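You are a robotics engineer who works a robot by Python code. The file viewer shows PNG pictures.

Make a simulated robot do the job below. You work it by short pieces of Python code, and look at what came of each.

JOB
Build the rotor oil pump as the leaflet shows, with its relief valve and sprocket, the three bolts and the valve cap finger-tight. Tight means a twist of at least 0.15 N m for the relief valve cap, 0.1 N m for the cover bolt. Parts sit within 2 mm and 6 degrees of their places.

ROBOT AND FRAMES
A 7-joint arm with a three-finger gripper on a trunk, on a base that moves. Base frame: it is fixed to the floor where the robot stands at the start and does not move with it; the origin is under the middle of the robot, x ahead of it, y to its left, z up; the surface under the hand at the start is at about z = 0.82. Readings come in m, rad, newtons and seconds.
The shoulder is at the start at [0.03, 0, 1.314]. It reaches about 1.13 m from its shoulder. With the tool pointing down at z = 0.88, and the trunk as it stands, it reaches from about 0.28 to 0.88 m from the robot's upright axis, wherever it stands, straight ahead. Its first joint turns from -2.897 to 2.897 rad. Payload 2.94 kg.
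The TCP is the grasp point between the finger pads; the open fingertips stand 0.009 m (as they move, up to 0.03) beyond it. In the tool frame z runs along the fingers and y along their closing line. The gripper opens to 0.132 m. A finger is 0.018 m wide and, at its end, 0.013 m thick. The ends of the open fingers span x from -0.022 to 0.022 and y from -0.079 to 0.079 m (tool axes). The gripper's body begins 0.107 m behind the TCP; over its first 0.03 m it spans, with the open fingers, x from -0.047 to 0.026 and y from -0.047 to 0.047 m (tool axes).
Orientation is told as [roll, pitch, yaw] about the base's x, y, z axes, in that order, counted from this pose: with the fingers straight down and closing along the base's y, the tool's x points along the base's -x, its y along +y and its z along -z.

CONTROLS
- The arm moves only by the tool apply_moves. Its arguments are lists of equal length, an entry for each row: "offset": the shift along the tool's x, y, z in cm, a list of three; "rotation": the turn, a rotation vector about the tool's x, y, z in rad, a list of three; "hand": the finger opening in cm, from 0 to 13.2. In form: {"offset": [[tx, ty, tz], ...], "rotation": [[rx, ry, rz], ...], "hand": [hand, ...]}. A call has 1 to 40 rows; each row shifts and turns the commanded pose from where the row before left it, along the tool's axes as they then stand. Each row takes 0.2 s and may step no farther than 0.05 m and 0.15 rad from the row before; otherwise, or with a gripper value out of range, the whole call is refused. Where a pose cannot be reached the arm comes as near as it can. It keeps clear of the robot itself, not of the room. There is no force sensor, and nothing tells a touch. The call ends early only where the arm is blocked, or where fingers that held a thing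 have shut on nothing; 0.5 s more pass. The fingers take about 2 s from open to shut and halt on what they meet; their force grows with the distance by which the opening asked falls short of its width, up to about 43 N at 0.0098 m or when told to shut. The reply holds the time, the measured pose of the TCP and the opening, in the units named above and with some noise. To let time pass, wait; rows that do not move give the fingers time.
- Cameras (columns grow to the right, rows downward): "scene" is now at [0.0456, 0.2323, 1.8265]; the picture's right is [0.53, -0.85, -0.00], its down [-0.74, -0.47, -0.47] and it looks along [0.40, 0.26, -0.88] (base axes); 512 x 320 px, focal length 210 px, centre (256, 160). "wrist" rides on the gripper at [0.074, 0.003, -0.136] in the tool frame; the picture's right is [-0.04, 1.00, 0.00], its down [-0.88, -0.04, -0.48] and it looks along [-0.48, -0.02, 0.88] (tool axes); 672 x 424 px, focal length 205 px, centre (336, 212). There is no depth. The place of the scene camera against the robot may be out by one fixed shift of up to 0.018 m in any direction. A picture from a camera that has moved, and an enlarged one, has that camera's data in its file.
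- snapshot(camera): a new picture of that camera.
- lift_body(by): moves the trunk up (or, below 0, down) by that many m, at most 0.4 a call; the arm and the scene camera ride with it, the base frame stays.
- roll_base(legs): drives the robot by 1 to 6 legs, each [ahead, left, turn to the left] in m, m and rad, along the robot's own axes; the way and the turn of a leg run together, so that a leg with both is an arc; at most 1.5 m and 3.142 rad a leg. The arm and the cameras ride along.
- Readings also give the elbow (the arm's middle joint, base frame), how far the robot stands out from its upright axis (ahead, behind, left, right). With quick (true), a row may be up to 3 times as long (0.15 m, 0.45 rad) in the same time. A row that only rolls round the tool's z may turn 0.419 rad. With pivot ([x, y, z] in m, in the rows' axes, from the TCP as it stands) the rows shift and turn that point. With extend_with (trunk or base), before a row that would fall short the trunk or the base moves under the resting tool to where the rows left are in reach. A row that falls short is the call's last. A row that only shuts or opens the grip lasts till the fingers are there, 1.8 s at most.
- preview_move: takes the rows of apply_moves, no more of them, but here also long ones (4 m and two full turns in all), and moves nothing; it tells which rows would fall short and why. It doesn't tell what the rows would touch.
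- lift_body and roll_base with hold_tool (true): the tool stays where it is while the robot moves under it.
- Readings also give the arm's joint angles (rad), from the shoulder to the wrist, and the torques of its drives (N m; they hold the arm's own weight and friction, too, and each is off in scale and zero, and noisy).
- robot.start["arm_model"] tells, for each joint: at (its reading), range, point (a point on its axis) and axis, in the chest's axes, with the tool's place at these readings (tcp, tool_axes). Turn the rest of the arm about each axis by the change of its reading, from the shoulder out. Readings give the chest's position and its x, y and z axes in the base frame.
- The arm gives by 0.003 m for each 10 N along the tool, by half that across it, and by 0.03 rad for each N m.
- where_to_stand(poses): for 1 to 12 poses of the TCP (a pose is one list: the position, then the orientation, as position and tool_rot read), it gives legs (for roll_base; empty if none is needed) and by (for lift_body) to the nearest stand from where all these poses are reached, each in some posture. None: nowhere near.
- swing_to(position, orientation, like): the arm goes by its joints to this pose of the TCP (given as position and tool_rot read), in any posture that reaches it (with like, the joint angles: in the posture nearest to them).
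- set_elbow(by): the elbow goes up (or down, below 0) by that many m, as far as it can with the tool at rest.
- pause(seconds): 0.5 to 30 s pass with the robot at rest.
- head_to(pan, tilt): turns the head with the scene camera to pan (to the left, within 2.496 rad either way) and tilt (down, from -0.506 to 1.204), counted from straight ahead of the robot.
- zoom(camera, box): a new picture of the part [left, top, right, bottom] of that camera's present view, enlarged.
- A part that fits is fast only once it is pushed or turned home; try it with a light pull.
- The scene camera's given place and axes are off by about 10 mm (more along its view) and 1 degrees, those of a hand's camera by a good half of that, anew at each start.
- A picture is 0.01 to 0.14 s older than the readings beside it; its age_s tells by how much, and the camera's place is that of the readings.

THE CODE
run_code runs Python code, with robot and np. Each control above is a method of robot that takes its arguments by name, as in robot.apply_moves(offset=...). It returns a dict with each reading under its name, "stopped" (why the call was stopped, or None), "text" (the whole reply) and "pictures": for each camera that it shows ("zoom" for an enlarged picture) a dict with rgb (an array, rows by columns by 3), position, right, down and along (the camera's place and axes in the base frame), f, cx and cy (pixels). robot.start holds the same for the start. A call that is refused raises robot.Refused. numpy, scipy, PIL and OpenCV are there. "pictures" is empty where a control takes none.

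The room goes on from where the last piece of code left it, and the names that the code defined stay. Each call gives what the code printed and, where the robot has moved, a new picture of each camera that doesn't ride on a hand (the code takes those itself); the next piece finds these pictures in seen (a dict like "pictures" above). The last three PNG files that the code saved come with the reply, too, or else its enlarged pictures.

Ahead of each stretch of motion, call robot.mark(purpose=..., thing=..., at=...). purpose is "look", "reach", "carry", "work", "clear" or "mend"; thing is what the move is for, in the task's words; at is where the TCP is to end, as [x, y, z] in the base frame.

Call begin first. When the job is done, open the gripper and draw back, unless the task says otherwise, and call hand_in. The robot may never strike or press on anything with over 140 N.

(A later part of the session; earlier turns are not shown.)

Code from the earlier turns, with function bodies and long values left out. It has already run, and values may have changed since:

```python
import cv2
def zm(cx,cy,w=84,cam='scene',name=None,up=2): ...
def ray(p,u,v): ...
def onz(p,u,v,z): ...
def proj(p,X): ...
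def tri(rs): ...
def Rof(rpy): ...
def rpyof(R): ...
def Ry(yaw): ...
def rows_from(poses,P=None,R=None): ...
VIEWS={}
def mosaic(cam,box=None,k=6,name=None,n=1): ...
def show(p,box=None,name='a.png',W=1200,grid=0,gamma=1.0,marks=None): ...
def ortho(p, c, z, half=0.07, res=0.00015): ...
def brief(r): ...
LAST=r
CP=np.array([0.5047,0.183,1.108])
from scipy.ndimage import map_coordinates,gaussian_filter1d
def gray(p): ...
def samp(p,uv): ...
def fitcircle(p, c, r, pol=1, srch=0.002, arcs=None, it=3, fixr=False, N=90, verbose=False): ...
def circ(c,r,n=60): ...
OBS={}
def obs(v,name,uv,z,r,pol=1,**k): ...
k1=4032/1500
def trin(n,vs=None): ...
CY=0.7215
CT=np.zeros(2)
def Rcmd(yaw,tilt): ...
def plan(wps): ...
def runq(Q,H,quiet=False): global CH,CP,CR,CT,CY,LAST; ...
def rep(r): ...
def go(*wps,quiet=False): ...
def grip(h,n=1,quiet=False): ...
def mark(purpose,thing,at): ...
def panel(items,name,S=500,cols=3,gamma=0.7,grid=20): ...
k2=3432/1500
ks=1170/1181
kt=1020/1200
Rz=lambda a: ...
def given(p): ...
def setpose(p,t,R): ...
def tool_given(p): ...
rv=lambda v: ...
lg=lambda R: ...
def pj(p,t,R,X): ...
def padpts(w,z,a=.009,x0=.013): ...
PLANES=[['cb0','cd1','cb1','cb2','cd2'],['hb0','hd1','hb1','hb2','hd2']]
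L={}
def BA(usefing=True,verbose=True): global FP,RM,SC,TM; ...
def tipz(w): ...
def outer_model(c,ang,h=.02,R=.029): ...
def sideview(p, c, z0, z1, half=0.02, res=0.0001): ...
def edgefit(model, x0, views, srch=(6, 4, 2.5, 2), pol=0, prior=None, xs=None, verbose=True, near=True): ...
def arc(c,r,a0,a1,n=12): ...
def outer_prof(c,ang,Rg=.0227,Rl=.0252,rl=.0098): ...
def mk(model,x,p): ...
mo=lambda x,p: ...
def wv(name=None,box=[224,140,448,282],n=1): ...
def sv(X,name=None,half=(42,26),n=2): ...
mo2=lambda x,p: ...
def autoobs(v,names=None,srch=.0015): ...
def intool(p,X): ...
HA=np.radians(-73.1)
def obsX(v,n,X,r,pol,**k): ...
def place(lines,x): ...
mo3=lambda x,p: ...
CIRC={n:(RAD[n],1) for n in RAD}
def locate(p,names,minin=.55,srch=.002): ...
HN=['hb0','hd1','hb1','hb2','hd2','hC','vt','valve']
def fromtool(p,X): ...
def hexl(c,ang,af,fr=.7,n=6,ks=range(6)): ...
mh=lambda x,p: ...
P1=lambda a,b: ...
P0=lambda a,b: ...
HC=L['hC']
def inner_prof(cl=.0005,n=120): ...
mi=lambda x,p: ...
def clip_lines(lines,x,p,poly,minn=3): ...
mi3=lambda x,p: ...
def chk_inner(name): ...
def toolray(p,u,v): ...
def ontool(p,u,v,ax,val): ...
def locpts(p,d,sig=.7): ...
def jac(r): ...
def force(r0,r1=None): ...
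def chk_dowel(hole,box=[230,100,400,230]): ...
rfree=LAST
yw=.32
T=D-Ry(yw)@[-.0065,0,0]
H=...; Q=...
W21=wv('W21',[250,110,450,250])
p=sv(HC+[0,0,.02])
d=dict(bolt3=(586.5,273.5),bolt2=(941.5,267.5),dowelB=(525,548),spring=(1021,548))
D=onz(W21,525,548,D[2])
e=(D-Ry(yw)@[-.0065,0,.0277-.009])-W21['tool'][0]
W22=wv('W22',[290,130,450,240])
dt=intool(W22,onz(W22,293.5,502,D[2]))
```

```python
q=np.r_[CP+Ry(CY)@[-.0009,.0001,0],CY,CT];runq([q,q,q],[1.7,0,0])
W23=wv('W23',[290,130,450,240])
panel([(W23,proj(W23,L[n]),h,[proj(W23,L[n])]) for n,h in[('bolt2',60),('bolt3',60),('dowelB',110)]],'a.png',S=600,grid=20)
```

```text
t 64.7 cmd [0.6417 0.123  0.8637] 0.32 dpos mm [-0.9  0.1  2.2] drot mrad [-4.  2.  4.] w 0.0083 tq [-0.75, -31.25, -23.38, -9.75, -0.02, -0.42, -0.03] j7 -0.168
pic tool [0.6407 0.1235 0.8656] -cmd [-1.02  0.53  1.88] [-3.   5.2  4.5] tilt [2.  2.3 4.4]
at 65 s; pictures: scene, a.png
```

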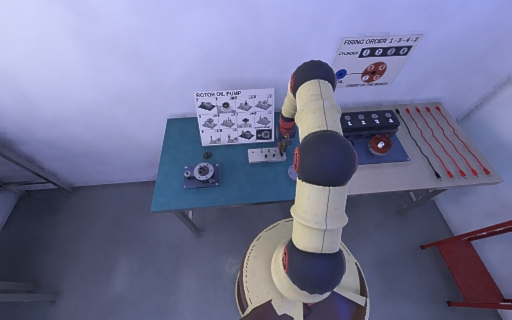

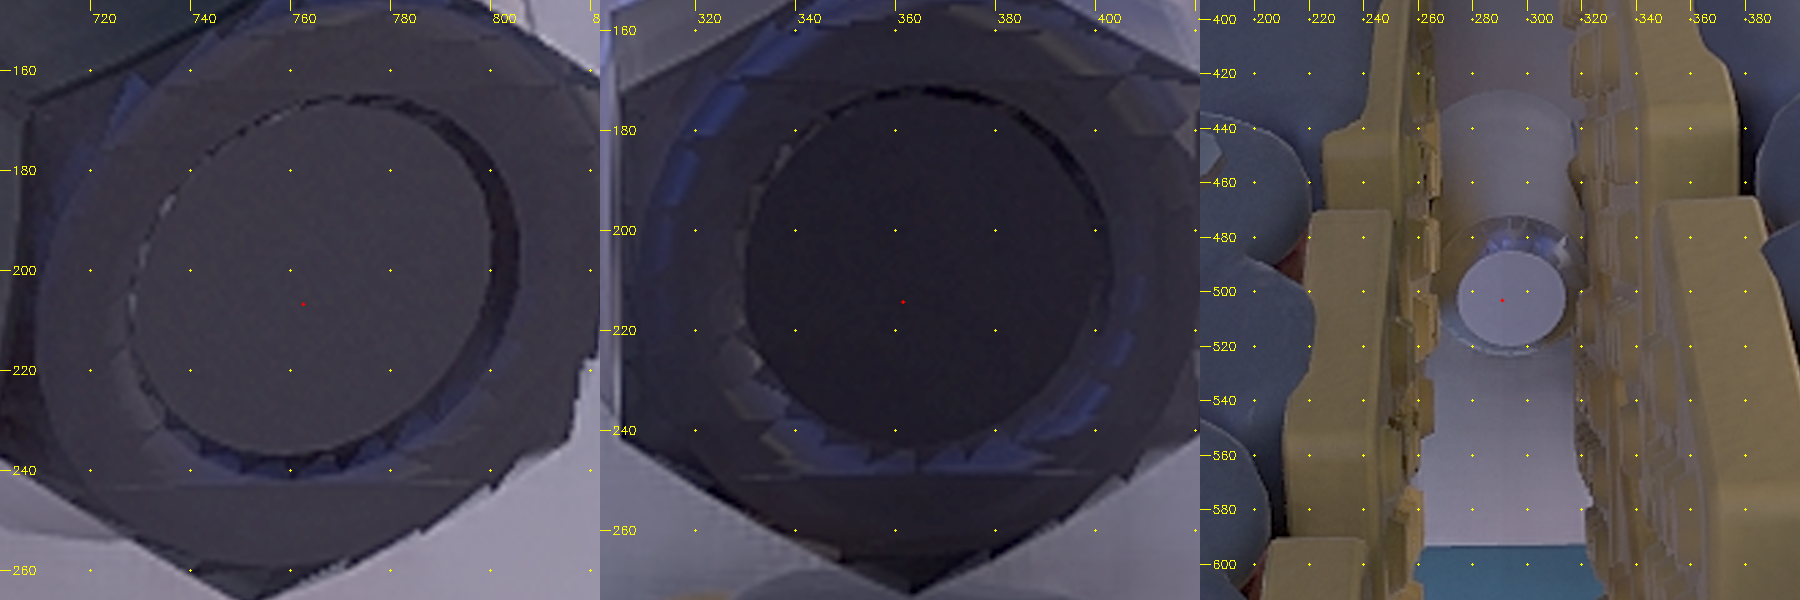

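```python
locpts(W23,dict(bolt2=(764.5,201.5),bolt3=(365.5,207.5)))
zt=intool(W23,D)[2];dtop=ontool(W23,294.5,502.5,2,zt);dlow=ontool(W23,292,426,2,zt+.0148)-[.004,0,0];print(dtop*1e3,dlow*1e3)
yw=1.26;T=L['hd2']-Ry(yw)@[dlow[0],dlow[1],0]
mark('carry','dowel',[T[0],T[1],.906])
go(dict(p=[CP[0],CP[1],.888],v=.04),dict(p=[CP[0],CP[1],.96],v=.09,ov=.2),dict(p=[T[0],T[1],.96],yaw=yw,tilt=[.003,0],v=.16,ov=.6),dict(p=[T[0],T[1],.927],v=.04,ov=.3))
W24=wv('W24',[250,130,430,270]);locate(W24,[n for n in HN if n!='hd1'])
S24=sv(L['hd2']+[0,0,.01]);locate(S24,[n for n in HN if n!='hd1'])
show(W24,name='a.png',gamma=.7,W=900)
panel([(W24,proj(W24,fromtool(W24,dlow)),100,[proj(W24,fromtool(W24,dtop))]),(S24,proj(S24,fromtool(W24,dlow)),50)],'b.png',S=800,cols=2,grid=20)
```

```text
corr [ 0.57 -0.27  0.83 -0.06  0.04  0.55] res [ 0.2 -0.6 -0.3  0.7]
  tool [0.6412 0.1232 0.8664] -cmd [-0.44  0.27  2.71] tilt [1.9 2.3 5. ]
[-7.6496  0.2804 18.839 ] [-6.8786  0.3287 33.639 ]
t 69.7 cmd [0.3756 0.4659 0.927 ] 1.26 dpos mm [-0.5 -0.2  1.2] drot mrad [-1.  4.  0.] w 0.0083 tq [-0.63, -27.29, -22.61, -9.34, 0.05, -0.3, -0.07] j7 -0.374
pic tool [0.3759 0.4662 0.9262] -cmd [ 0.34  0.27 -0.82] [-2.3  2.8  4.7] tilt [0.7 2.9 4.7]
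locate [('hb0', 1.0), ('hd2', 0.56)] corr [ 0.27  0.01  0.56  0.07  0.14 -0.59] maxres 0.15
  tool [0.3762 0.4662 0.9267] -cmd [ 0.61  0.28 -0.26] tilt [0.8 3.  4.1]
locate [('hb0', 1.0), ('hb2', 1.0), ('hd2', 0.59), ('hC', 0.64), ('vt', 1.0), ('valve', 1.0)] corr [ 0.11  0.01 -0.   -0.17 -0.29  0.31] maxres 0.47
at 70 s; pictures: scene, a.png, b.png
```

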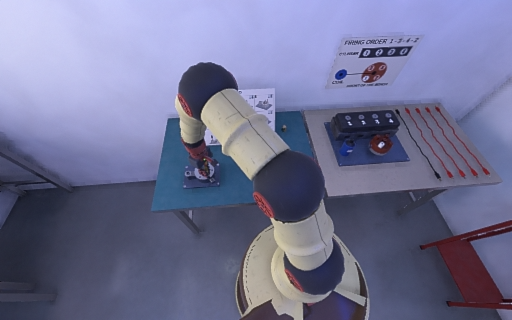

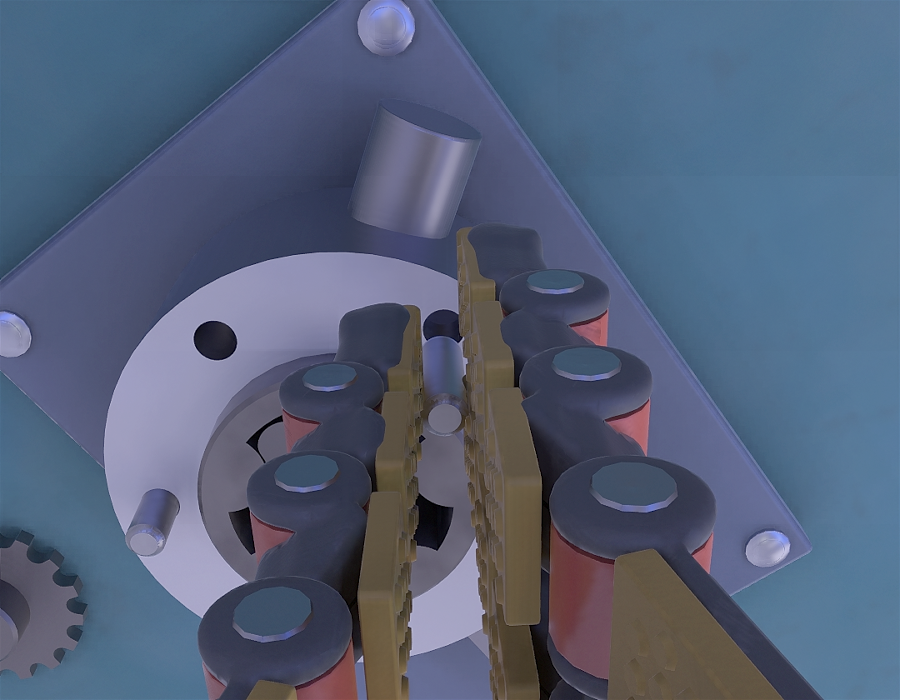

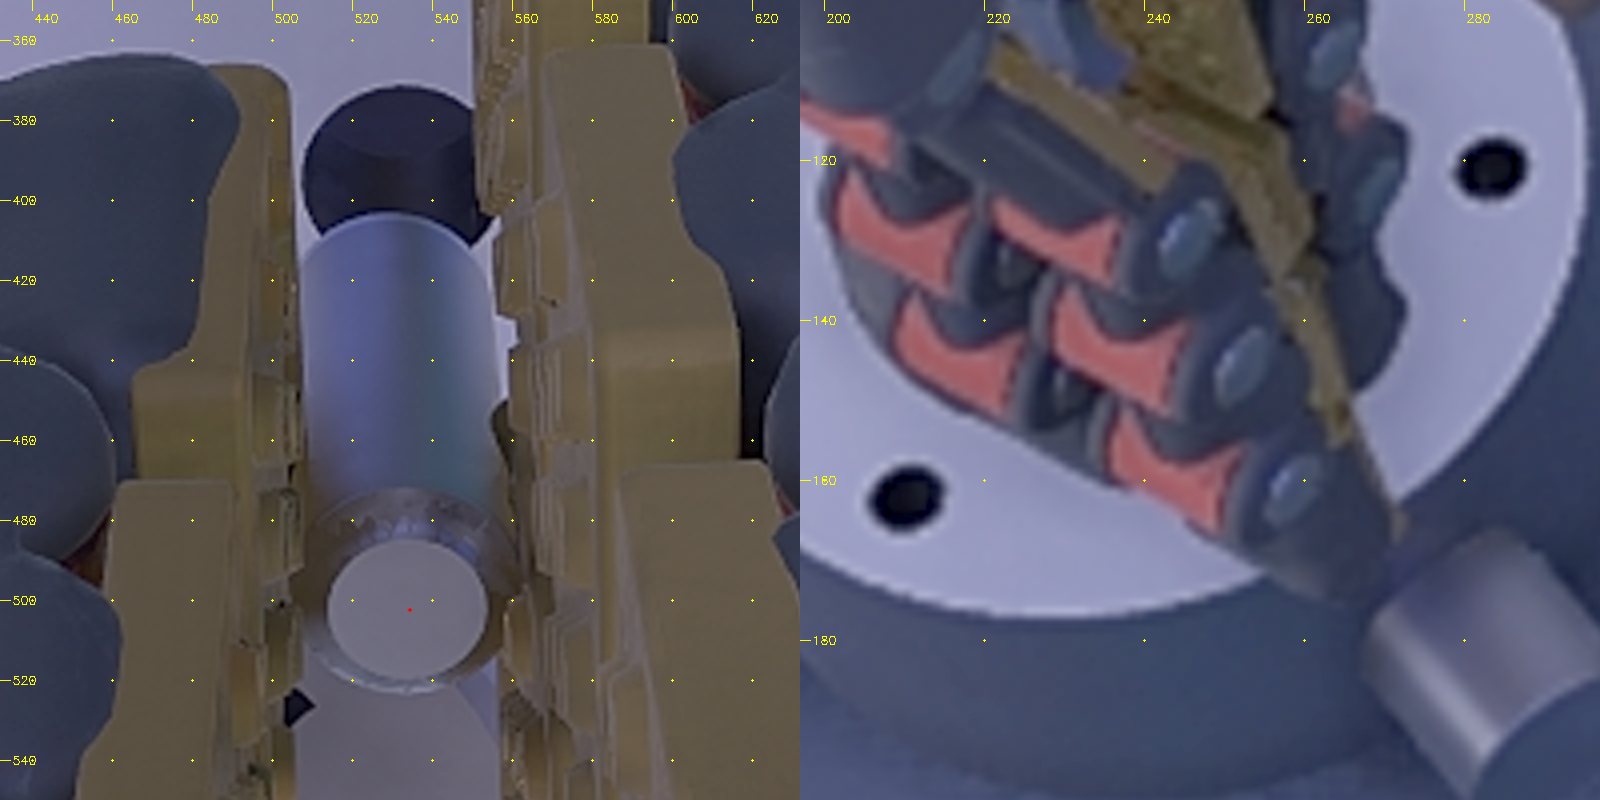

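```python
kw=1320/1157;k9=1320/1000;k15=1140/1000;k6=1500/1200
rivs={'r1':[('W6',(180*k6,67*k6)),('W9',(93*k9,98*k9)),('W24',(386*1.2,26*1.2)),('W2',(1237*k2,557*k2))],
      'r2':[('W13',(238*kw,287*kw)),('W15',(246*k15,207*k15)),('W9',(222*k9,520*k9)),('W2',(1118*k2,748*k2))],
      'r3':[('W13',(968*kw,570*kw)),('W15',(937*k15,504*k15)),('W24',(768*1.2,549*1.2)),('W1',(1186*k1,441*k1))],
      'r4':[('W6',(961*k6,424*k6)),('S0',(305*ks,473*ks)),('S1',(257*kt,578*kt))]}
for n,l in rivs.items():
    for v,uv in l: obs(v,n,uv,.8255,.006,-1,srch=.0015)
for v in('W13','W15','W19','W24'): autoobs(v,['hb0','hb1','hb2','hd2']+(['hd1'] if v in('W13','W15') else []))
for n in('r1','r2'): OBS.pop(('W2',n))
PLANES.append(list(rivs))
Lold={k:v.copy() for k,v in L.items()};BA(verbose=False);HC=L['hC'];SH=HC+.0034*np.array([np.cos(HA),np.sin(HA),0])
for n in rivs: CIRC[n]=(.006,-1);print(n,L[n])
print('shift',(L['hd2']-Lold['hd2'])*1e3,(L['bolt2']-Lold['bolt2'])*1e3,L['dowelA'],L['dowelB'])
HN=['hb0','hb1','hb2','hd2','hC','vt','valve','r1','r2','r3','r4']
locate(W24,HN)
dtop=ontool(W24,533.7,502,2,zt);dsh=ontool(W24,530.5,402.8,2,zt+.02415)-[.004,0,0]
f=fitcircle(W24,fromtool(W24,dsh),.004,0,.0005,arcs=[(np.degrees(CY)+180-50,np.degrees(CY)+180+50)],fixr=True);print(dtop*1e3,dsh*1e3,intool(W24,f['c'])*1e3,f['inl'])
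dsh=intool(W24,f['c']);ax=(dsh-dtop)/np.linalg.norm(dsh-dtop);dbot=dsh+ax*.0015;print('axis world',W24['tool'][1]@ax,'off',(fromtool(W24,dbot)-L['hd2'])*1e3)
```

```text
W6 r1 [225.1  85.6] [0.372  0.4201 0.8255] 6.06 1.0 0.26
W9 r1 [123.9 130.8] [0.3718 0.42   0.8255] 6.07 1.0 0.25
W24 r1 [463.3  31.7] [0.3716 0.422  0.8255] 6.06 0.74 0.28
W2 r1 [2831.  1274.1] [0.3717 0.4289 0.8255] 6.05 0.71 0.25
W13 r2 [271.6 329.4] [0.4836 0.456  0.8255] 6.05 1.0 0.22
W15 r2 [280.8 236.1] [0.4835 0.4559 0.8255] 6.04 1.0 0.19
W9 r2 [293.  687.5] [0.4851 0.4546 0.8255] 6.07 0.97 0.26
W2 r2 [2558.3 1712.9] [0.4853 0.4636 0.8255] 6.13 1.0 0.16
W13 r3 [1104.   649.4] [0.3211 0.5842 0.8255] 5.99 1.0 0.26
W15 r3 [1069.6  575. ] [0.3212 0.584  0.8255] 5.99 1.0 0.24
W24 r3 [921.3 658.9] [0.3216 0.585  0.8255] 6.03 1.0 0.32
W1 r3 [3187.7 1187.4] [0.3209 0.5867 0.8255] 5.88 1.0 0.18
W6 r4 [1202.   531.3] [0.4357 0.6179 0.8255] 6.08 1.0 0.18
S0 r4 [302.2 468.6] [0.4352 0.6171 0.8255] 5.93 1.0 0.13
S1 r4 [218.3 491.6] [0.4359 0.6175 0.8255] 5.97 1.0 0.15
W13 [('hb0', 4.22, [0.0, -0.01]), ('hb2', 4.21, [0.01, 0.01]), ('hd2', 4.13, [0.01, 0.0]), ('hd1', 4.11, [-0.03, -0.0])]
W15 [('hb0', 4.22, [-0.01, -0.02]), ('hb2', 4.2, [0.02, -0.03]), ('hd2', 4.12, [0.02, -0.02]), ('hd1', 4.11, [-0.02, -0.0])]
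W19 [('hb0', 4.21, [-0.01, 0.01]), ('hb1', 4.23, [0.01, 0.01]), ('hb2', 4.23, [0.0, -0.01]), ('hd2', 4.12, [0.0, -0.01])]
W24 [('hb0', 4.2, [0.0, 0.03])]
cost 97.59188985748172 mount [-1.11 -2.66  5.61 -3.97 11.71 -2.09] +- [0.21 0.14 0.68 0.65 0.76 0.66]
scene [ 6.4  6.7  7.1 -1.1 15.4 11.5 -4.3 -0.1 -9.9] fing [ 0.01 -0.1  -0.1   2.77 -1.18 -0.17 18.37]
r1 [0.3709 0.4214 0.8306]
r2 [0.4817 0.4552 0.8306]
r3 [0.3222 0.5811 0.8306]
r4 [0.4332 0.615  0.8306]
shift [-0.2336 -0.0998 -0.0004] [-0.1877 -0.2312 -0.1839] [0.6373 0.1597 0.8473] [0.6478 0.1254 0.8471]
locate [('hb0', 1.0), ('hd2', 0.56), ('r1', 0.73), ('r2', 0.63), ('r3', 0.93)] corr [ 0.11  0.11  0.28  0.88  0.3  -1.56] maxres 0.17
  tool [0.376  0.4663 0.9265] -cmd [ 0.45  0.38 -0.54] tilt [1.6 3.1 3.2]
[-7.5279  0.1685 18.839 ] [-7.1896  0.2192 42.989 ] [-7.2397 -0.0877 42.988 ] 1.0
axis world [ 0.0033 -0.013  -0.9999] off [1.0382 0.7492 8.4502]
at 70 s; pictures: none, as the robot has not moved
```

```python
def aim(W,pt,target,ax=None,dyaw=0,gain=1):
    t,R=W['tool'];dt=np.zeros(2)
    if ax is not None: a=R@ax;dt=np.array([-a[1],a[0]])*gain
    Rn=rv([dt[0],dt[1],0])@Rz(dyaw)@R
    return dict(p=CP+np.asarray(target)-(t+Rn@pt),tilt=CT+dt,yaw=CY+dyaw)
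def chk_dowel(hole,box=[240,120,430,270]):
    W=wv('Wd',box);locate(W,[n for n in HN if n not in('hd1',hole)])
    f=fitcircle(W,fromtool(W,dtop),.0028,0,.0004,fixr=True)
    e=fromtool(W,dbot)-L[hole];print('off',e*1e3,'force',force(rfree),'top shift px',(f['uv']-proj(W,fromtool(W,dtop))).round(1))
    panel([(W,proj(W,fromtool(W,dlow)),100,[proj(W,fromtool(W,dtop))])],'b.png',S=600,cols=1,grid=20);return e
rfree=LAST
go(dict(aim(W24,dbot,L['hd2']+[0,0,.002],ax),T=.8));e=chk_dowel('hd2')
```

```text
t 70.7 cmd [0.3747 0.4646 0.9205] 1.26 dpos mm [-0.2 -1.4  0.5] drot mrad [-7.  0.  4.] w 0.0083 tq [-0.62, -27.53, -22.59, -9.22, 0.09, -0.5, -0.04] j7 -0.389
pic tool [0.3746 0.4643 0.9212] -cmd [-0.13 -0.27  0.74] [-7.3  0.7  3.2] tilt [8.7 4.1 3.2]
locate [('hb0', 1.0), ('r1', 0.99), ('r2', 1.0), ('r3', 0.96)] corr [ 0.19 -0.12  0.   -0.53  0.77  0.6 ] maxres 0.2
  tool [0.3748 0.4642 0.9212] -cmd [ 0.07 -0.38  0.74] tilt [8.1 4.8 3.8]
off [-0.3156 -1.0428  3.2407] force [-0.2 -0.5  0.7] top shift px [0.2 0.6]
at 71 s; pictures: scene, b.png
```

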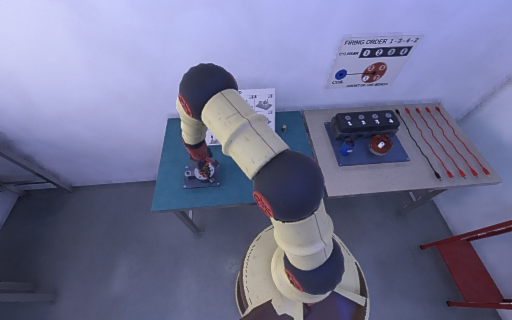

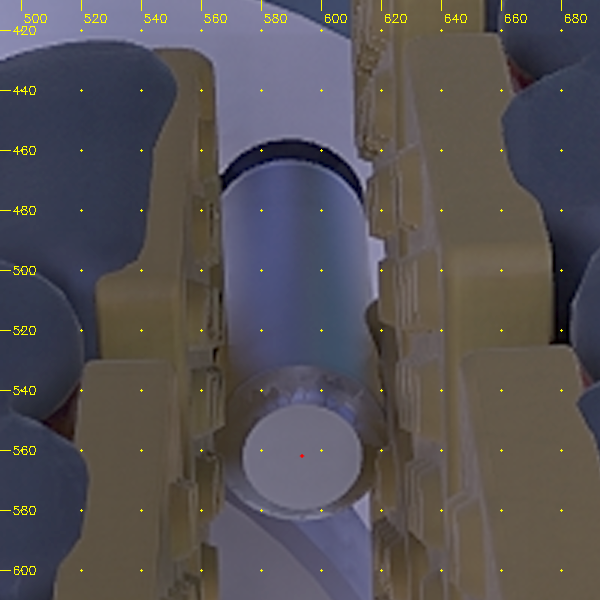

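```python
rfree=LAST
go(dict(p=CP+[.0003,.0009,-.0028],T=.5));e=chk_dowel('hd2')
if np.linalg.norm(e[:2])<.0007:
    p0=CP-np.r_[e[:2]*.7,0];go(dict(p=p0+[0,0,-.002],T=.4),dict(p=p0+[0,0,-.008],v=.01,ov=.15));e=chk_dowel('hd2')
```

```text
t 71.7 cmd [0.375  0.4655 0.9177] 1.26 dpos mm [ 0.3 -0.1 -1.1] drot mrad [-7.  0.  4.] w 0.0083 tq [-0.44, -27.08, -23.1, -9.27, 0.15, -0.42, -0.11] j7 -0.387
pic tool [0.3755 0.4661 0.9172] -cmd [ 0.46  0.61 -0.47] [-6.   0.8  3.1] tilt [10.   4.2  3.1]
locate [('hb0', 1.0), ('r1', 0.93), ('r2', 1.0), ('r3', 0.92)] corr [-0.45 -0.81  0.14 -1.24  0.24  0.18] maxres 0.27
  tool [0.375  0.4653 0.9173] -cmd [ 0.01 -0.21 -0.33] tilt [8.7 4.4 3.3]
off [-0.0526  0.0563 -0.6236] force [ 0.2  0.  -0.4] top shift px [0.2 0.5]
t 72.9 cmd [0.375  0.4655 0.9097] 1.26 dpos mm [-0.4 -0.4  1. ] drot mrad [-8. -1.  3.] w 0.0083 tq [-1.55, -27.61, -22.27, -8.27, 0.08, -0.18, -0.04] j7 -0.384
pic tool [0.3759 0.465  0.9089] -cmd [ 0.84 -0.49 -0.79] [-9.8 -1.   2.1] tilt [6.2 2.4 2.1]
locate [('hb0', 1.0), ('r1', 0.84), ('r2', 0.86), ('r3', 0.84)] corr [-1.04  0.63  1.02  1.08  1.43  0.22] maxres 0.39
  tool [0.3748 0.4656 0.9099] -cmd [-0.2   0.14  0.23] tilt [7.3 3.8 2.3]
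off [-0.1889  0.2929 -8.0777] force [ 1.5  0.6 -0.8] top shift px [0.1 0.6]
at 73 s; pictures: scene, b.png
```

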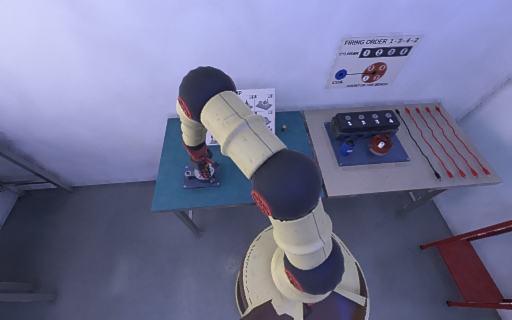

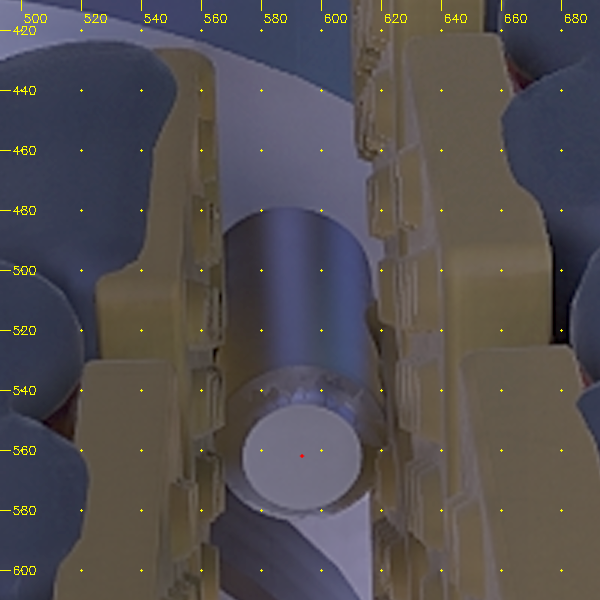

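```python
mark('work','dowel',CP-[0,0,.004])
go(dict(p=CP+[0,0,-.0088],T=.9));e=chk_dowel('hd2')
if e[2]<-.0112:
    go(dict(p=np.r_[CP[:2],VIEWS['Wd']['tool'][0][2]+.001],T=.6));e=chk_dowel('hd2')
```

```text
t 74.0 cmd [0.375  0.4655 0.9009] 1.26 dpos mm [-0.3 -1.3  4.4] drot mrad [-6. -2.  3.] w 0.0083 tq [-2.41, -22.38, -19.04, -7.94, 0.42, -0.65, -0.1] j7 -0.38
pic tool [0.3737 0.4665 0.9061] -cmd [-1.29  1.06  5.23] [-5.6 -1.7  1.1] tilt [10.4  1.6  1.1]
locate [('hb0', 1.0), ('r1', 0.98), ('r2', 0.72), ('r3', 0.97)] corr [ 1.04 -0.95 -0.97 -1.26 -0.    1.11] maxres 0.2
  tool [0.3748 0.4656 0.9051] -cmd [-0.25  0.1   4.26] tilt [9.1 1.6 2.2]
off [ -0.1429   0.3442 -12.8273] force [ 1.9 -2.6  9.3] top shift px [0.  0.4]
t 75.0 cmd [0.375  0.4655 0.9061] 1.26 dpos mm [-1.1 -0.4  1.5] drot mrad [-5.  1.  3.] w 0.0083 tq [-0.89, -27.74, -21.23, -7.48, 0.18, 0.02, -0.17] j7 -0.386
pic tool [0.3744 0.4669 0.9065] -cmd [-0.6   1.38  0.38] [-7.2  0.9  3.2] tilt [8.7 4.3 3.2]
locate [('hb0', 1.0), ('r1', 0.94), ('r2', 0.73), ('r3', 0.93)] corr [ 0.48 -1.49 -0.57 -0.35 -0.25  0.12] maxres 0.21
  tool [0.3749 0.4654 0.9059] -cmd [-0.12 -0.11 -0.19] tilt [8.4 4.1 3.4]
off [ -0.1284   0.103  -12.0233] force [ 2.   1.5 -0.6] top shift px [0.1 0.4]
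at 75 s; pictures: scene, b.png
```

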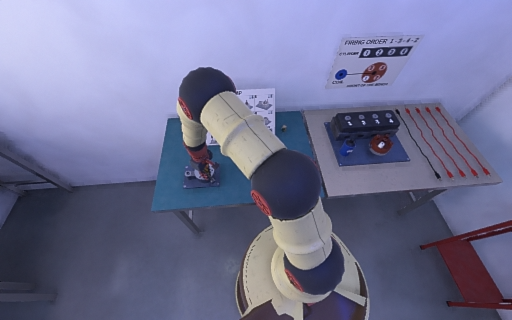

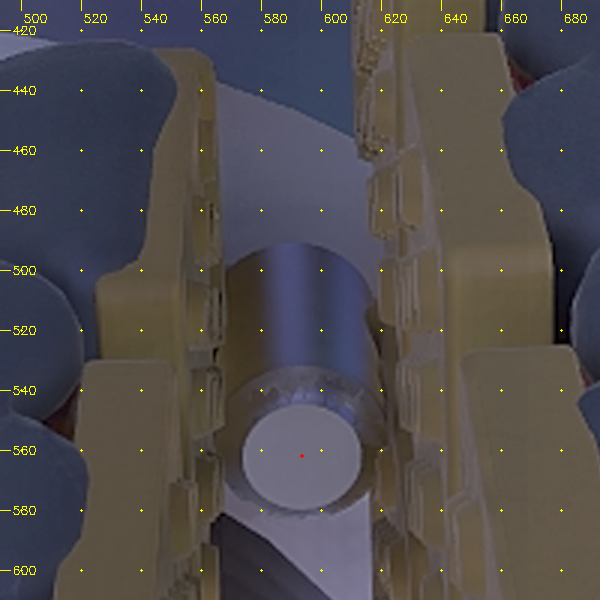

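```python
Wa=VIEWS['Wd']
def protr(W):
    col=gray(W)[470:515,588:594].mean((1,2));g=np.abs(gaussian_filter1d(cv2.resize(col[:,None],(1,450),interpolation=cv2.INTER_CUBIC)[:,0],5,order=1));v=470+(g.argmax()+.5)/10
    return v,(ontool(W,591,v,0,-.00736+.0041)[2]-dtop[2])*1e3
print(protr(Wa))
go(dict(p=CP+[0,0,.001],T=.4));e=chk_dowel('hd2');print(protr(VIEWS['Wd']))
```

```text
(np.float64(478.45), np.float64(18.48219145079452))
t 75.6 cmd [0.375  0.4655 0.9071] 1.26 dpos mm [-0.4 -0.9  1. ] drot mrad [-8. -1.  3.] w 0.0083 tq [-2.1, -27.54, -21.71, -7.8, 0.15, 0.08, -0.07] j7 -0.382
pic tool [0.374  0.4667 0.9065] -cmd [-1.04  1.24 -0.62] [-6.   0.7  2.9] tilt [10.   4.   2.9]
locate [('hb0', 1.0), ('r1', 0.91), ('r2', 0.78), ('r3', 0.94)] corr [ 0.87 -1.3   0.65 -1.06 -0.71 -0.28] maxres 0.26
  tool [0.3749 0.4654 0.9071] -cmd [-0.17 -0.05  0.03] tilt [8.9 3.3 2.7]
off [ -0.1423   0.1784 -10.8064] force [ 2.7  0.9 -1.2] top shift px [0.  0.4]
(np.float64(478.65), np.float64(18.40985185092378))
at 76 s; pictures: scene, b.png
```

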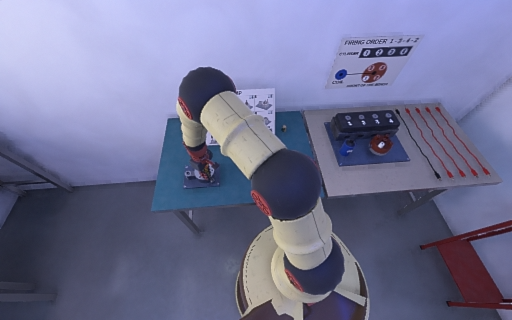

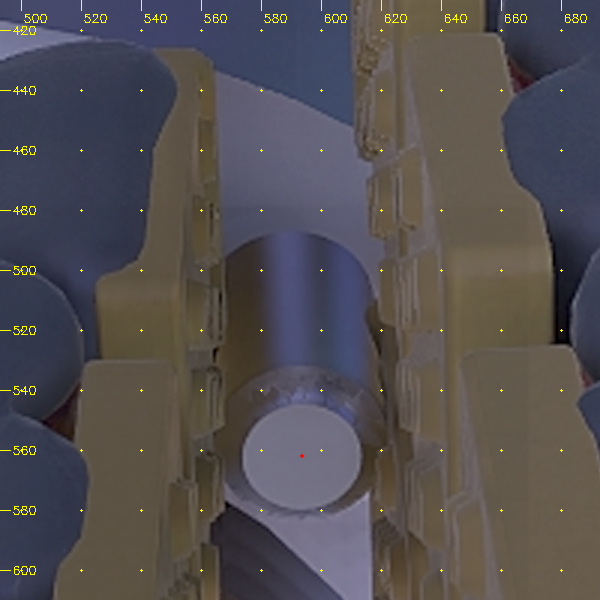

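```python
def protr(W):
    col=gray(W)[482:505,598:603].mean((1,2));g=np.abs(gaussian_filter1d(cv2.resize(col[:,None],(1,230),interpolation=cv2.INTER_CUBIC)[:,0],5,order=1));return 482+(g.argmax()+.5)/10
print(protr(Wa),protr(VIEWS['Wd']))
go(dict(p=np.r_[CP[:2]-[.0002,.0001],.8972],T=1.0));e=chk_dowel('hd2');print(protr(VIEWS['Wd']))
go(dict(p=np.r_[CP[:2],.9062],T=.8));e=chk_dowel('hd2');print(protr(VIEWS['Wd']))
```

```text
492.35 488.85
t 76.6 cmd [0.3748 0.4654 0.8972] 1.26 dpos mm [0.9 1.  9.3] drot mrad [-7. -1.  3.] w 0.0083 tq [-2.3, -20.29, -17.82, -7.51, 0.34, -1.12, -0.11] j7 -0.382
pic tool [0.3746 0.4652 0.9035] -cmd [-0.21 -0.15  6.26] [-6.  -1.8  3. ] tilt [10.   1.5  3. ]
locate [('hb0', 1.0), ('r1', 0.72), ('r2', 0.72), ('r3', 0.86)] corr [0.29 0.39 1.44 0.02 0.77 0.05] maxres 0.18
  tool [0.3749 0.4656 0.9049] -cmd [0.07 0.24 7.7 ] tilt [10.   2.3  3.1]
off [ -0.0534   0.4183 -13.0474] force [ 0.5 -3.6 14.4] top shift px [-0.   0.4]
494.35
t 77.6 cmd [0.3748 0.4654 0.9062] 1.26 dpos mm [0.9 1.1 0.6] drot mrad [-10.  -0.   2.] w 0.0083 tq [-2.6, -28.1, -22.69, -8.49, 0.34, -0.38, -0.11] j7 -0.377
pic tool [0.3745 0.4657 0.9058] -cmd [-0.35  0.36 -0.43] [-9.8 -0.7  0.1] tilt [6.2 2.6 0.1]
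locate [('hb0', 1.0), ('r1', 0.97), ('r2', 0.72), ('r3', 0.96)] corr [ 0.41  0.04 -0.52 -0.62  0.61  1.64] maxres 0.2
  tool [0.3749 0.4658 0.9052] -cmd [ 0.05  0.39 -0.96] tilt [5.6 3.2 1.8]
off [ -0.1063   0.3738 -12.7378] force [ 2.7 -1.1 -0.9] top shift px [-0.1  0.5]
493.55
at 78 s; pictures: scene, b.png
```

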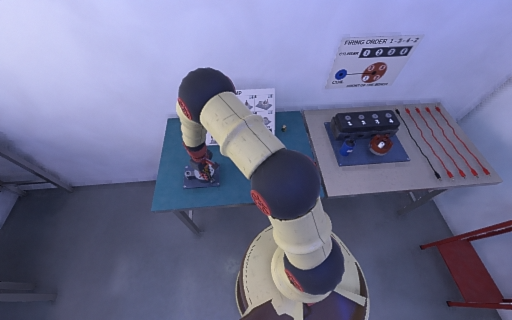

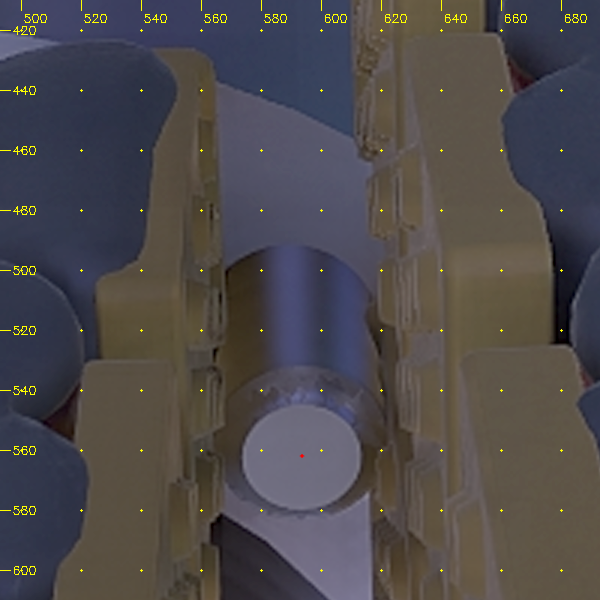

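```python
mark('clear','dowel',[CP[0],CP[1],.962])
go(dict(p=CP+[0,0,-.0015],hand=1.7,T=.4),quiet=True);grip(1.7,1,quiet=True)
T=L['cc'];yw=1.05
Q,H=plan([dict(p=[CP[0],CP[1],.963],v=.07),dict(p=[T[0],T[1],.95],yaw=yw,tilt=[.005,-.003],v=.17,ov=.2,hand=4.0),dict(p=[T[0],T[1],.89],v=.05,ov=.6)])
H=[1.7 if q[1]>.44 else 4.0 for q in Q]
mark('reach','cover',[T[0],T[1],.866]);runq(Q,H)
CN=['cb0','cd1','cb1','cb2','cd2','cc'];CIRC.update(cb0=(.00454,1),cb1=(.00454,1),cb2=(.00454,1),cd1=(.00424,1),cd2=(.00424,1),cc=(.00624,1))
W25=wv('W25',[270,120,400,250]);locate(W25,CN)
show(W25,name='a.png',gamma=.7,W=900,marks=[proj(W25,np.array(list(L.values())))])
S25=sv(HC+[0,0,.02],'S25');locate(S25,['hb0','hb1','hb2','hC','vt','valve']);panel([(S25,proj(S25,HC+[0,0,.01]),70,[proj(S25,circ(L[n]+[0,0,.0135],.0028,12)) for n in('hd1','hd2')])],'b.png',S=900,cols=1,grid=0)
```

```text
t 84.0 cmd [0.5307 0.0219 0.89  ] 1.05 dpos mm [-0.9 -0.8  2.5] drot mrad [-2.  1.  3.] w 0.0406 tq [-1.05, -25.68, -20.72, -7.17, -0.02, -0.41, -0.06] j7 -1.065
pic tool [0.5309 0.0221 0.8925] -cmd [0.21 0.25 2.53] [-2.5  1.2  4. ] tilt [ 2.5 -1.8  4. ]
locate [('cd1', 1.0), ('cb2', 1.0), ('cd2', 1.0), ('cc', 1.0)] corr [-0.47 -1.14 -0.38  0.04  0.09 -0.8 ] maxres 0.16
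  tool [0.5305 0.021  0.8921] -cmd [-0.26 -0.9   2.15] tilt [ 2.6 -1.7  3.2]
locate [('hb0', 1.0), ('hb1', 1.0), ('hb2', 1.0), ('hC', 1.0), ('vt', 1.0), ('valve', 1.0)] corr [ 0.06  0.03 -0.03  0.01 -0.08 -0.01] maxres 0.08
at 84 s; pictures: scene, a.png, b.png
```

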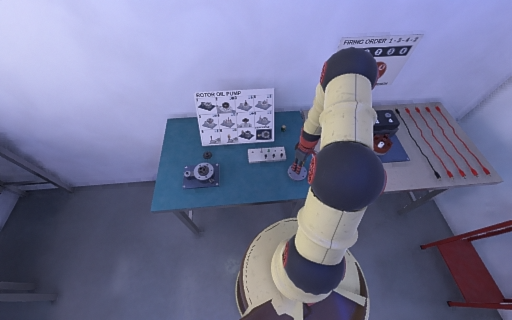

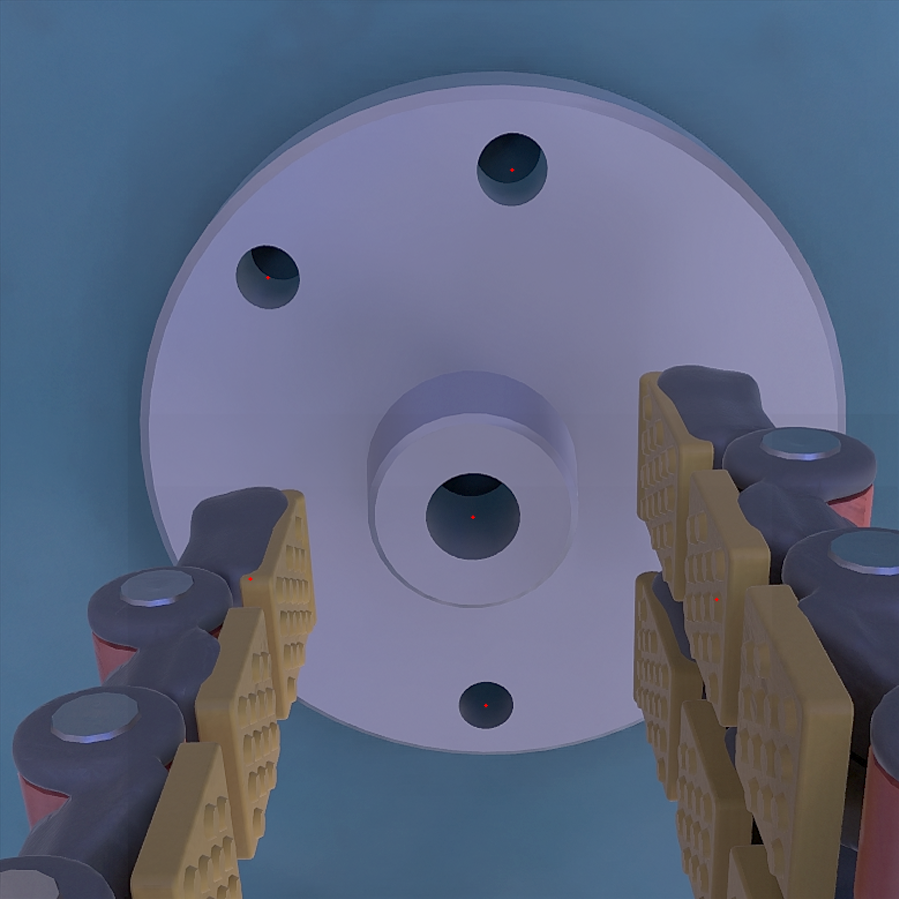

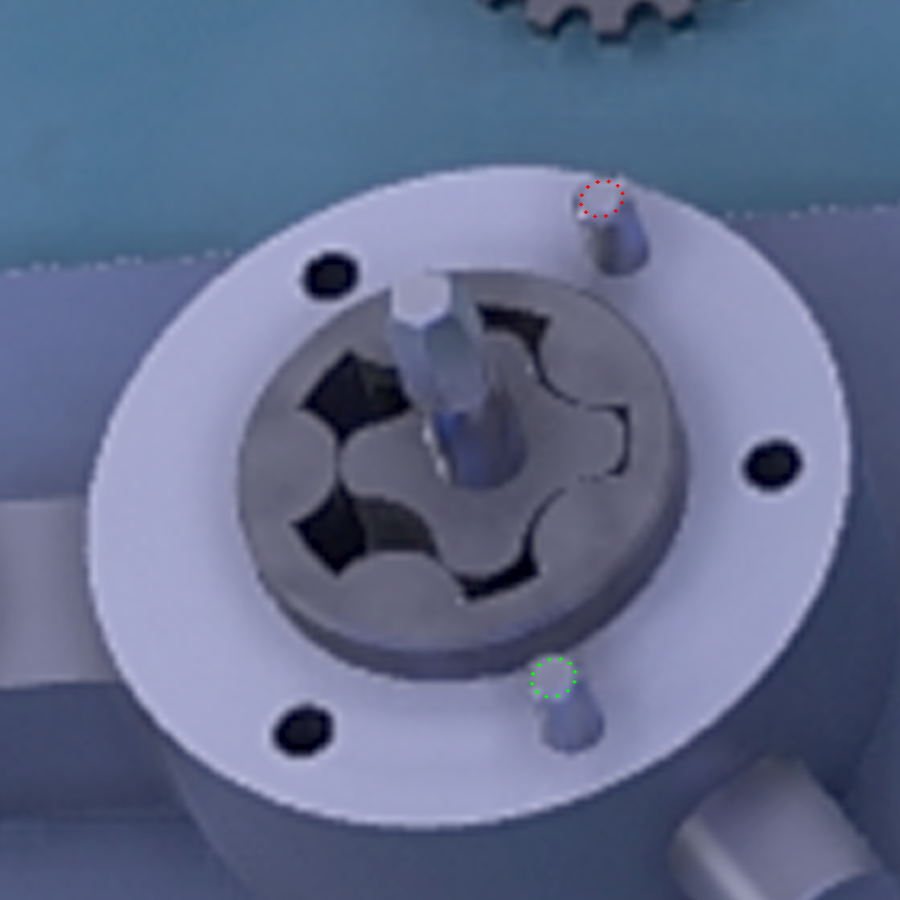

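```python
go(dict(aim(W25,[0,.0003,.0167],L['cc']),v=.035))
W26=wv('W26',[260,120,410,260]);locate(W26,CN);ct=intool(W26,L['cc']);print(ct*1e3)
f=fitcircle(W26,L['cc'],.00624,1,.002);print(f['inl'],(f['c']-L['cc'])*1e3)
if f['inl']>.9 and np.linalg.norm(ct[:2])<.0015:
    grip(1.6,2);W26=wv('W26',[260,120,410,260])
CC=(L['cb0']+L['cb1']+L['cb2'])/3
pol2=lambda r,a,z=0:np.array([r*np.cos(np.radians(a)),r*np.sin(np.radians(a)),z])
CL=dict(cb0=pol2(.04,0),cd1=pol2(.04,62),cb1=pol2(.04,120),cb2=pol2(.04,240),cd2=pol2(.04,-68),cc=pol2(.0034,0,.016))
CM=[(arc(CL[n],CIRC[n][0],0,2*np.pi,40),1) for n in('cd1','cb2','cd2','cc')]
mc=lambda x,p:place(CM,x)
xc=edgefit(mc,np.r_[CC,np.radians(-4.92),0,0],[W26],srch=(10,6,3,2));ct=intool(W26,xc[:3]);print(ct*1e3,np.degrees(xc[3:]))
show(W26,name='a.png',gamma=.7,W=900,marks=[mk(mc,xc,W26)])
```

```text
t 85.1 cmd [0.5312 0.0226 0.8637] 1.05 dpos mm [-0.6 -0.3  1.3] drot mrad [-3.  2.  3.] w 0.0406 tq [-0.88, -25.69, -20.64, -7.39, 0.13, -0.36, -0.07] j7 -1.065
pic tool [0.5313 0.0226 0.8651] -cmd [0.05 0.06 1.4 ] [-2.6  3.6  4.8] tilt [2.4 0.6 4.8]
locate [('cd1', 1.0), ('cb2', 1.0), ('cd2', 1.0), ('cc', 1.0)] corr [-0.47 -0.59  0.61  0.21 -0.07 -1.2 ] maxres 0.2
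  tool [0.5308 0.022  0.8657] -cmd [-0.42 -0.53  2.01] tilt [2.6 0.5 3.6]
[ 0.2193 -0.0478 16.565 ]
1.0 [-0.0016 -0.009   0.    ]
t 86.5 cmd [0.5312 0.0226 0.8637] 1.05 dpos mm [-0.2  0.6  2.5] drot mrad [-2.  4.  3.] w 0.0278 tq [-0.8, -25.31, -20.3, -7.24, -0.2, -0.57, 0.08] j7 -1.063
pic tool [0.5298 0.0231 0.8661] -cmd [-1.43  0.49  2.38] [-4.1  4.2  3.4] tilt [0.9 1.2 3.4]
fit [0.52525, 0.02247, 0.83344, -0.08375, -0.0024, 0.00192] inl 1.0 med 0.05
[ 2.7595  3.5883 32.6778] [-4.7985 -0.1376  0.1099]
at 87 s; pictures: scene, a.png
```

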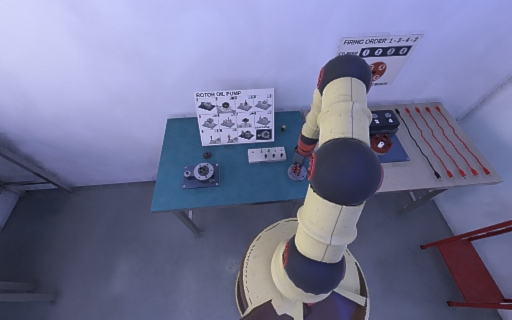

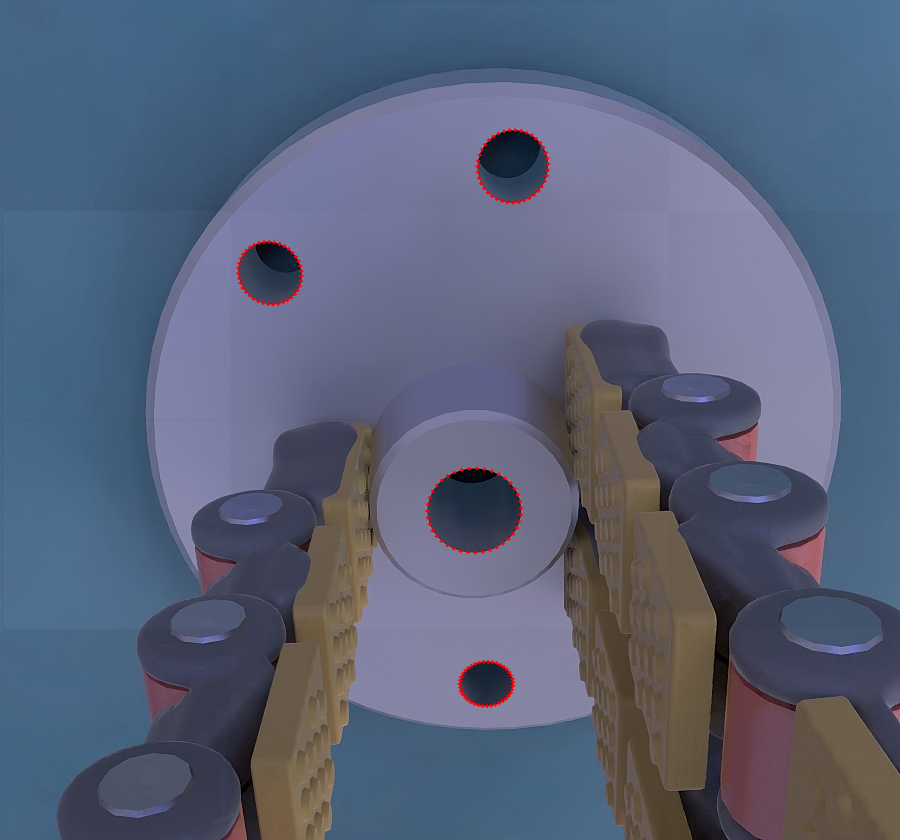

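```python
HA=np.mean([(np.arctan2(*(L[n]-HC)[1::-1])-np.radians(a)+np.pi)%(2*np.pi)-np.pi for n,a in [('hb0',0),('hd1',62),('hb1',120),('hb2',240),('hd2',-68)]]);print(np.degrees(HA))
SH=HC+pol2(.0034,np.degrees(HA))
yw=-.14;T=HC-Ry(yw)@[ct[0],ct[1],0]
mark('carry','cover',[T[0],T[1],.922])
go(dict(p=[CP[0],CP[1],.995],v=.09),dict(p=[T[0],T[1],.995],yaw=yw,tilt=[.005,0],v=.16,ov=.5),dict(p=[T[0],T[1],.973],v=.035,ov=.2))
HN2=['hC','vt','valve','r1','r2','r3','r4']
def chk_cover(names=HN2,box=[240,100,480,290]):
    global xc,ct
    W=wv('Wc',box);locate(W,names,minin=.6)
    xc=edgefit(mc,np.r_[fromtool(W,ct),HA,0,0],[W],srch=(10,6,3,2));ct=intool(W,xc[:3]);print('intool',ct*1e3,'ang err deg',np.degrees(xc[3:]-[HA,0,0]))
    P=place([np.array([CL['cc']-[0,0,.023],CL['cd1']-[0,0,.016],CL['cd2']-[0,0,.016]])],xc)[0]-np.array([SH,L['hd1'],L['hd2']]);print('shaft hole, dowel holes off\n',(P*1e3).round(2),'force',force(rfree))
    show(W,name='a.png',gamma=.7,W=1000,marks=[mk(mc,xc,W)]);return W,P
rfree=LAST;W,P=chk_cover(HN2[1:])
p=sv(HC+[0,0,.03]);show(p,name='b.png',gamma=.7,W=900)
```

```text
-73.06250533882175
t 92.2 cmd [0.4104 0.4936 0.973 ] -0.14 dpos mm [-1.2 -0.  -1.4] drot mrad [-2.  6. -1.] w 0.0278 tq [-0.85, -30.53, -25.05, -11.4, -0.05, -0.51, -0.03] j7 1.018
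pic tool [0.4091 0.494  0.973 ] -cmd [-1.38  0.41 -0.04] [-2.4  4.2  0.9] tilt [2.6 4.2 0.9]
locate [('vt', 1.0), ('valve', 1.0), ('r1', 0.98), ('r4', 1.0)] corr [ 0.2  -0.18 -0.8  -0.79  0.31 -2.18] maxres 0.23
  tool [0.4093 0.4939 0.9722] -cmd [-1.18  0.23 -0.85] tilt [ 1.9  4.5 -1.3]
fit [0.40694, 0.49787, 0.93954, -1.27837, 0.00144, 0.00763] inl 0.9 med 0.02
intool [ 2.7103  3.5984 32.6358] ang err deg [-0.1829  0.0826  0.4371]
shaft hole, dowel holes off
 [[-1.33  0.3  59.  ]
 [-1.36  0.18 49.71]
 [-1.52  0.37 50.22]] force [-0. -0. -0.]
at 92 s; pictures: scene, a.png, b.png
```

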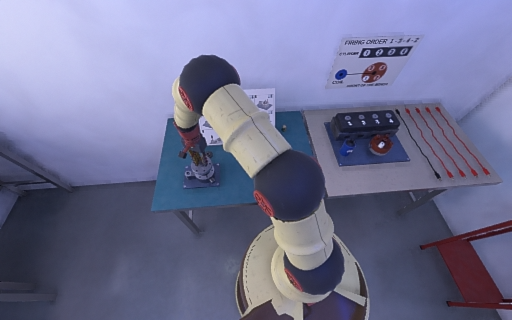

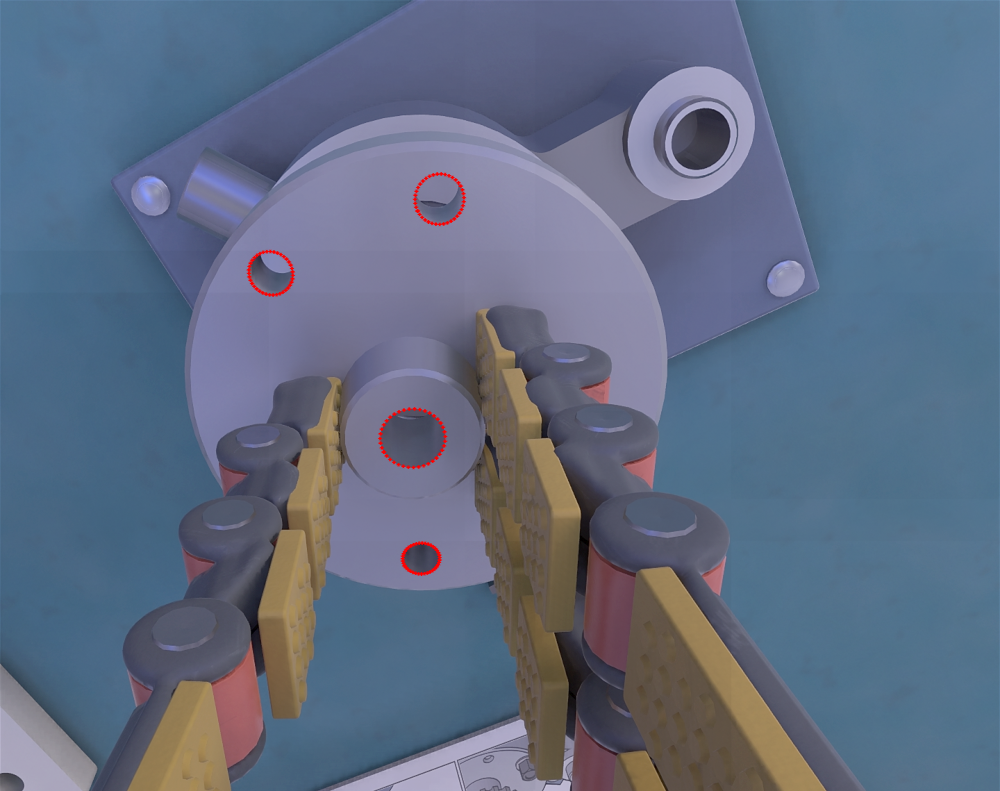

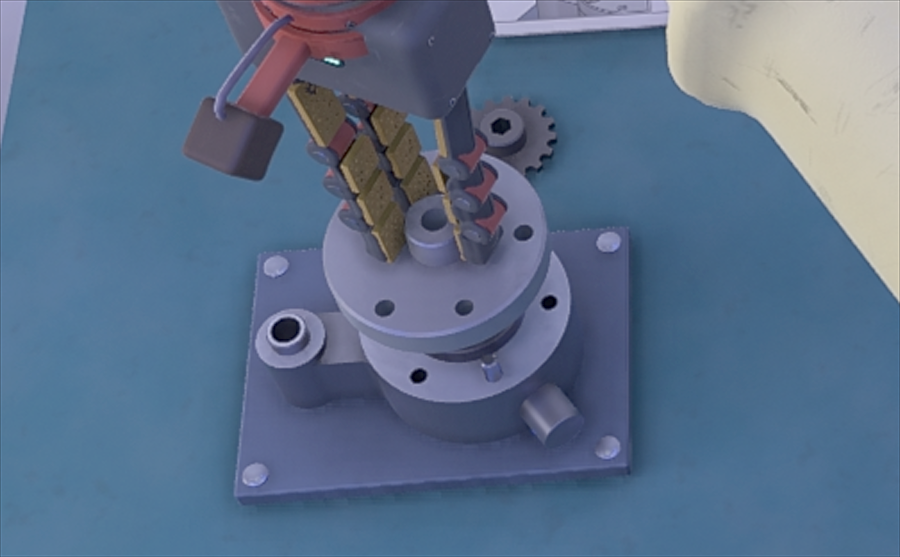

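```python
def corr_cover(W,P,dz,g=1,gt=.7,T=None):
    pt=intool(W,SH+P[0]);axw=rv([xc[4],xc[5],0])@[0,0,-1.]
    return dict(aim(W,pt,SH+np.r_[P[0][:2]*(1-g),P[0][2]-dz],W['tool'][1].T@axw,dyaw=(HA-xc[3])*.8,gain=gt),v=.015,T=T or .6)
go(corr_cover(W,P,.008));W,P=chk_cover(HN2[1:]);rfree=LAST
if np.linalg.norm(P[0][:2])<.0009:
    c=corr_cover(W,P,.003,g=.8,gt=0);go(c,dict(p=c['p']-[0,0,.017],v=.018,ov=.2));W,P=chk_cover(HN2[1:])
```

```text
t 93.3 cmd [0.4116 0.4934 0.965 ] -0.137 dpos mm [-1.3  0.7 -0.9] drot mrad [-3.  0. -5.] w 0.0278 tq [-1.14, -30.13, -25.08, -11.5, -0.07, -0.51, -0.06] j7 1.03
pic tool [0.4105 0.4947 0.9643] -cmd [-1.05  1.33 -0.68] [-4.1  0.9 -3.8] tilt [-0.2 -4.4 -3.8]
locate [('vt', 1.0), ('valve', 1.0), ('r1', 0.99), ('r4', 1.0)] corr [-0.35 -0.25 -0.07  0.73  0.07 -0.36] maxres 0.11
  tool [0.4102 0.4945 0.9643] -cmd [-1.4   1.08 -0.75] tilt [ 0.6 -4.4 -4.1]
fit [0.40814, 0.49841, 0.93161, -1.2787, 0.00019, -0.00113] inl 0.92 med 0.02
intool [ 2.7021  3.5954 32.6429] ang err deg [-0.2014  0.0107 -0.0646]
shaft hole, dowel holes off
 [[-0.08  0.84 51.09]
 [-0.03  0.7  42.14]
 [-0.19  0.91 42.05]] force [ 0.  -0.2  0.2]
t 95.2 cmd [0.4116 0.4927 0.945 ] -0.135 dpos mm [-1.4 -0.3  0.9] drot mrad [-4.  1.  2.] w 0.0278 tq [-0.44, -30.96, -24.8, -11.28, 0.07, -0.58, -0.16] j7 1.021
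pic tool [0.4105 0.4923 0.9445] -cmd [-1.15 -0.41 -0.55] [-5.4  2.   2.6] tilt [-1.4 -3.3  2.6]
locate [('vt', 1.0), ('valve', 1.0), ('r1', 0.99), ('r4', 1.0)] corr [ 0.18  0.88  0.44  0.78 -0.57 -0.42] maxres 0.11
  tool [0.4107 0.4932 0.9449] -cmd [-0.96  0.48 -0.11] tilt [-0.6 -3.9  2.2]
fit [0.40859, 0.49709, 0.91225, -1.26967, -0.00086, -0.00081] inl 0.96 med 0.02
intool [ 2.7009  3.5965 32.6443] ang err deg [ 0.3157 -0.049  -0.0466]
shaft hole, dowel holes off
 [[ 0.4  -0.49 31.73]
 [ 0.49 -0.29 22.77]
 [ 0.48 -0.72 22.72]] force [ 0.1 -0.  -0.1]
at 95 s; pictures: scene, a.png
```

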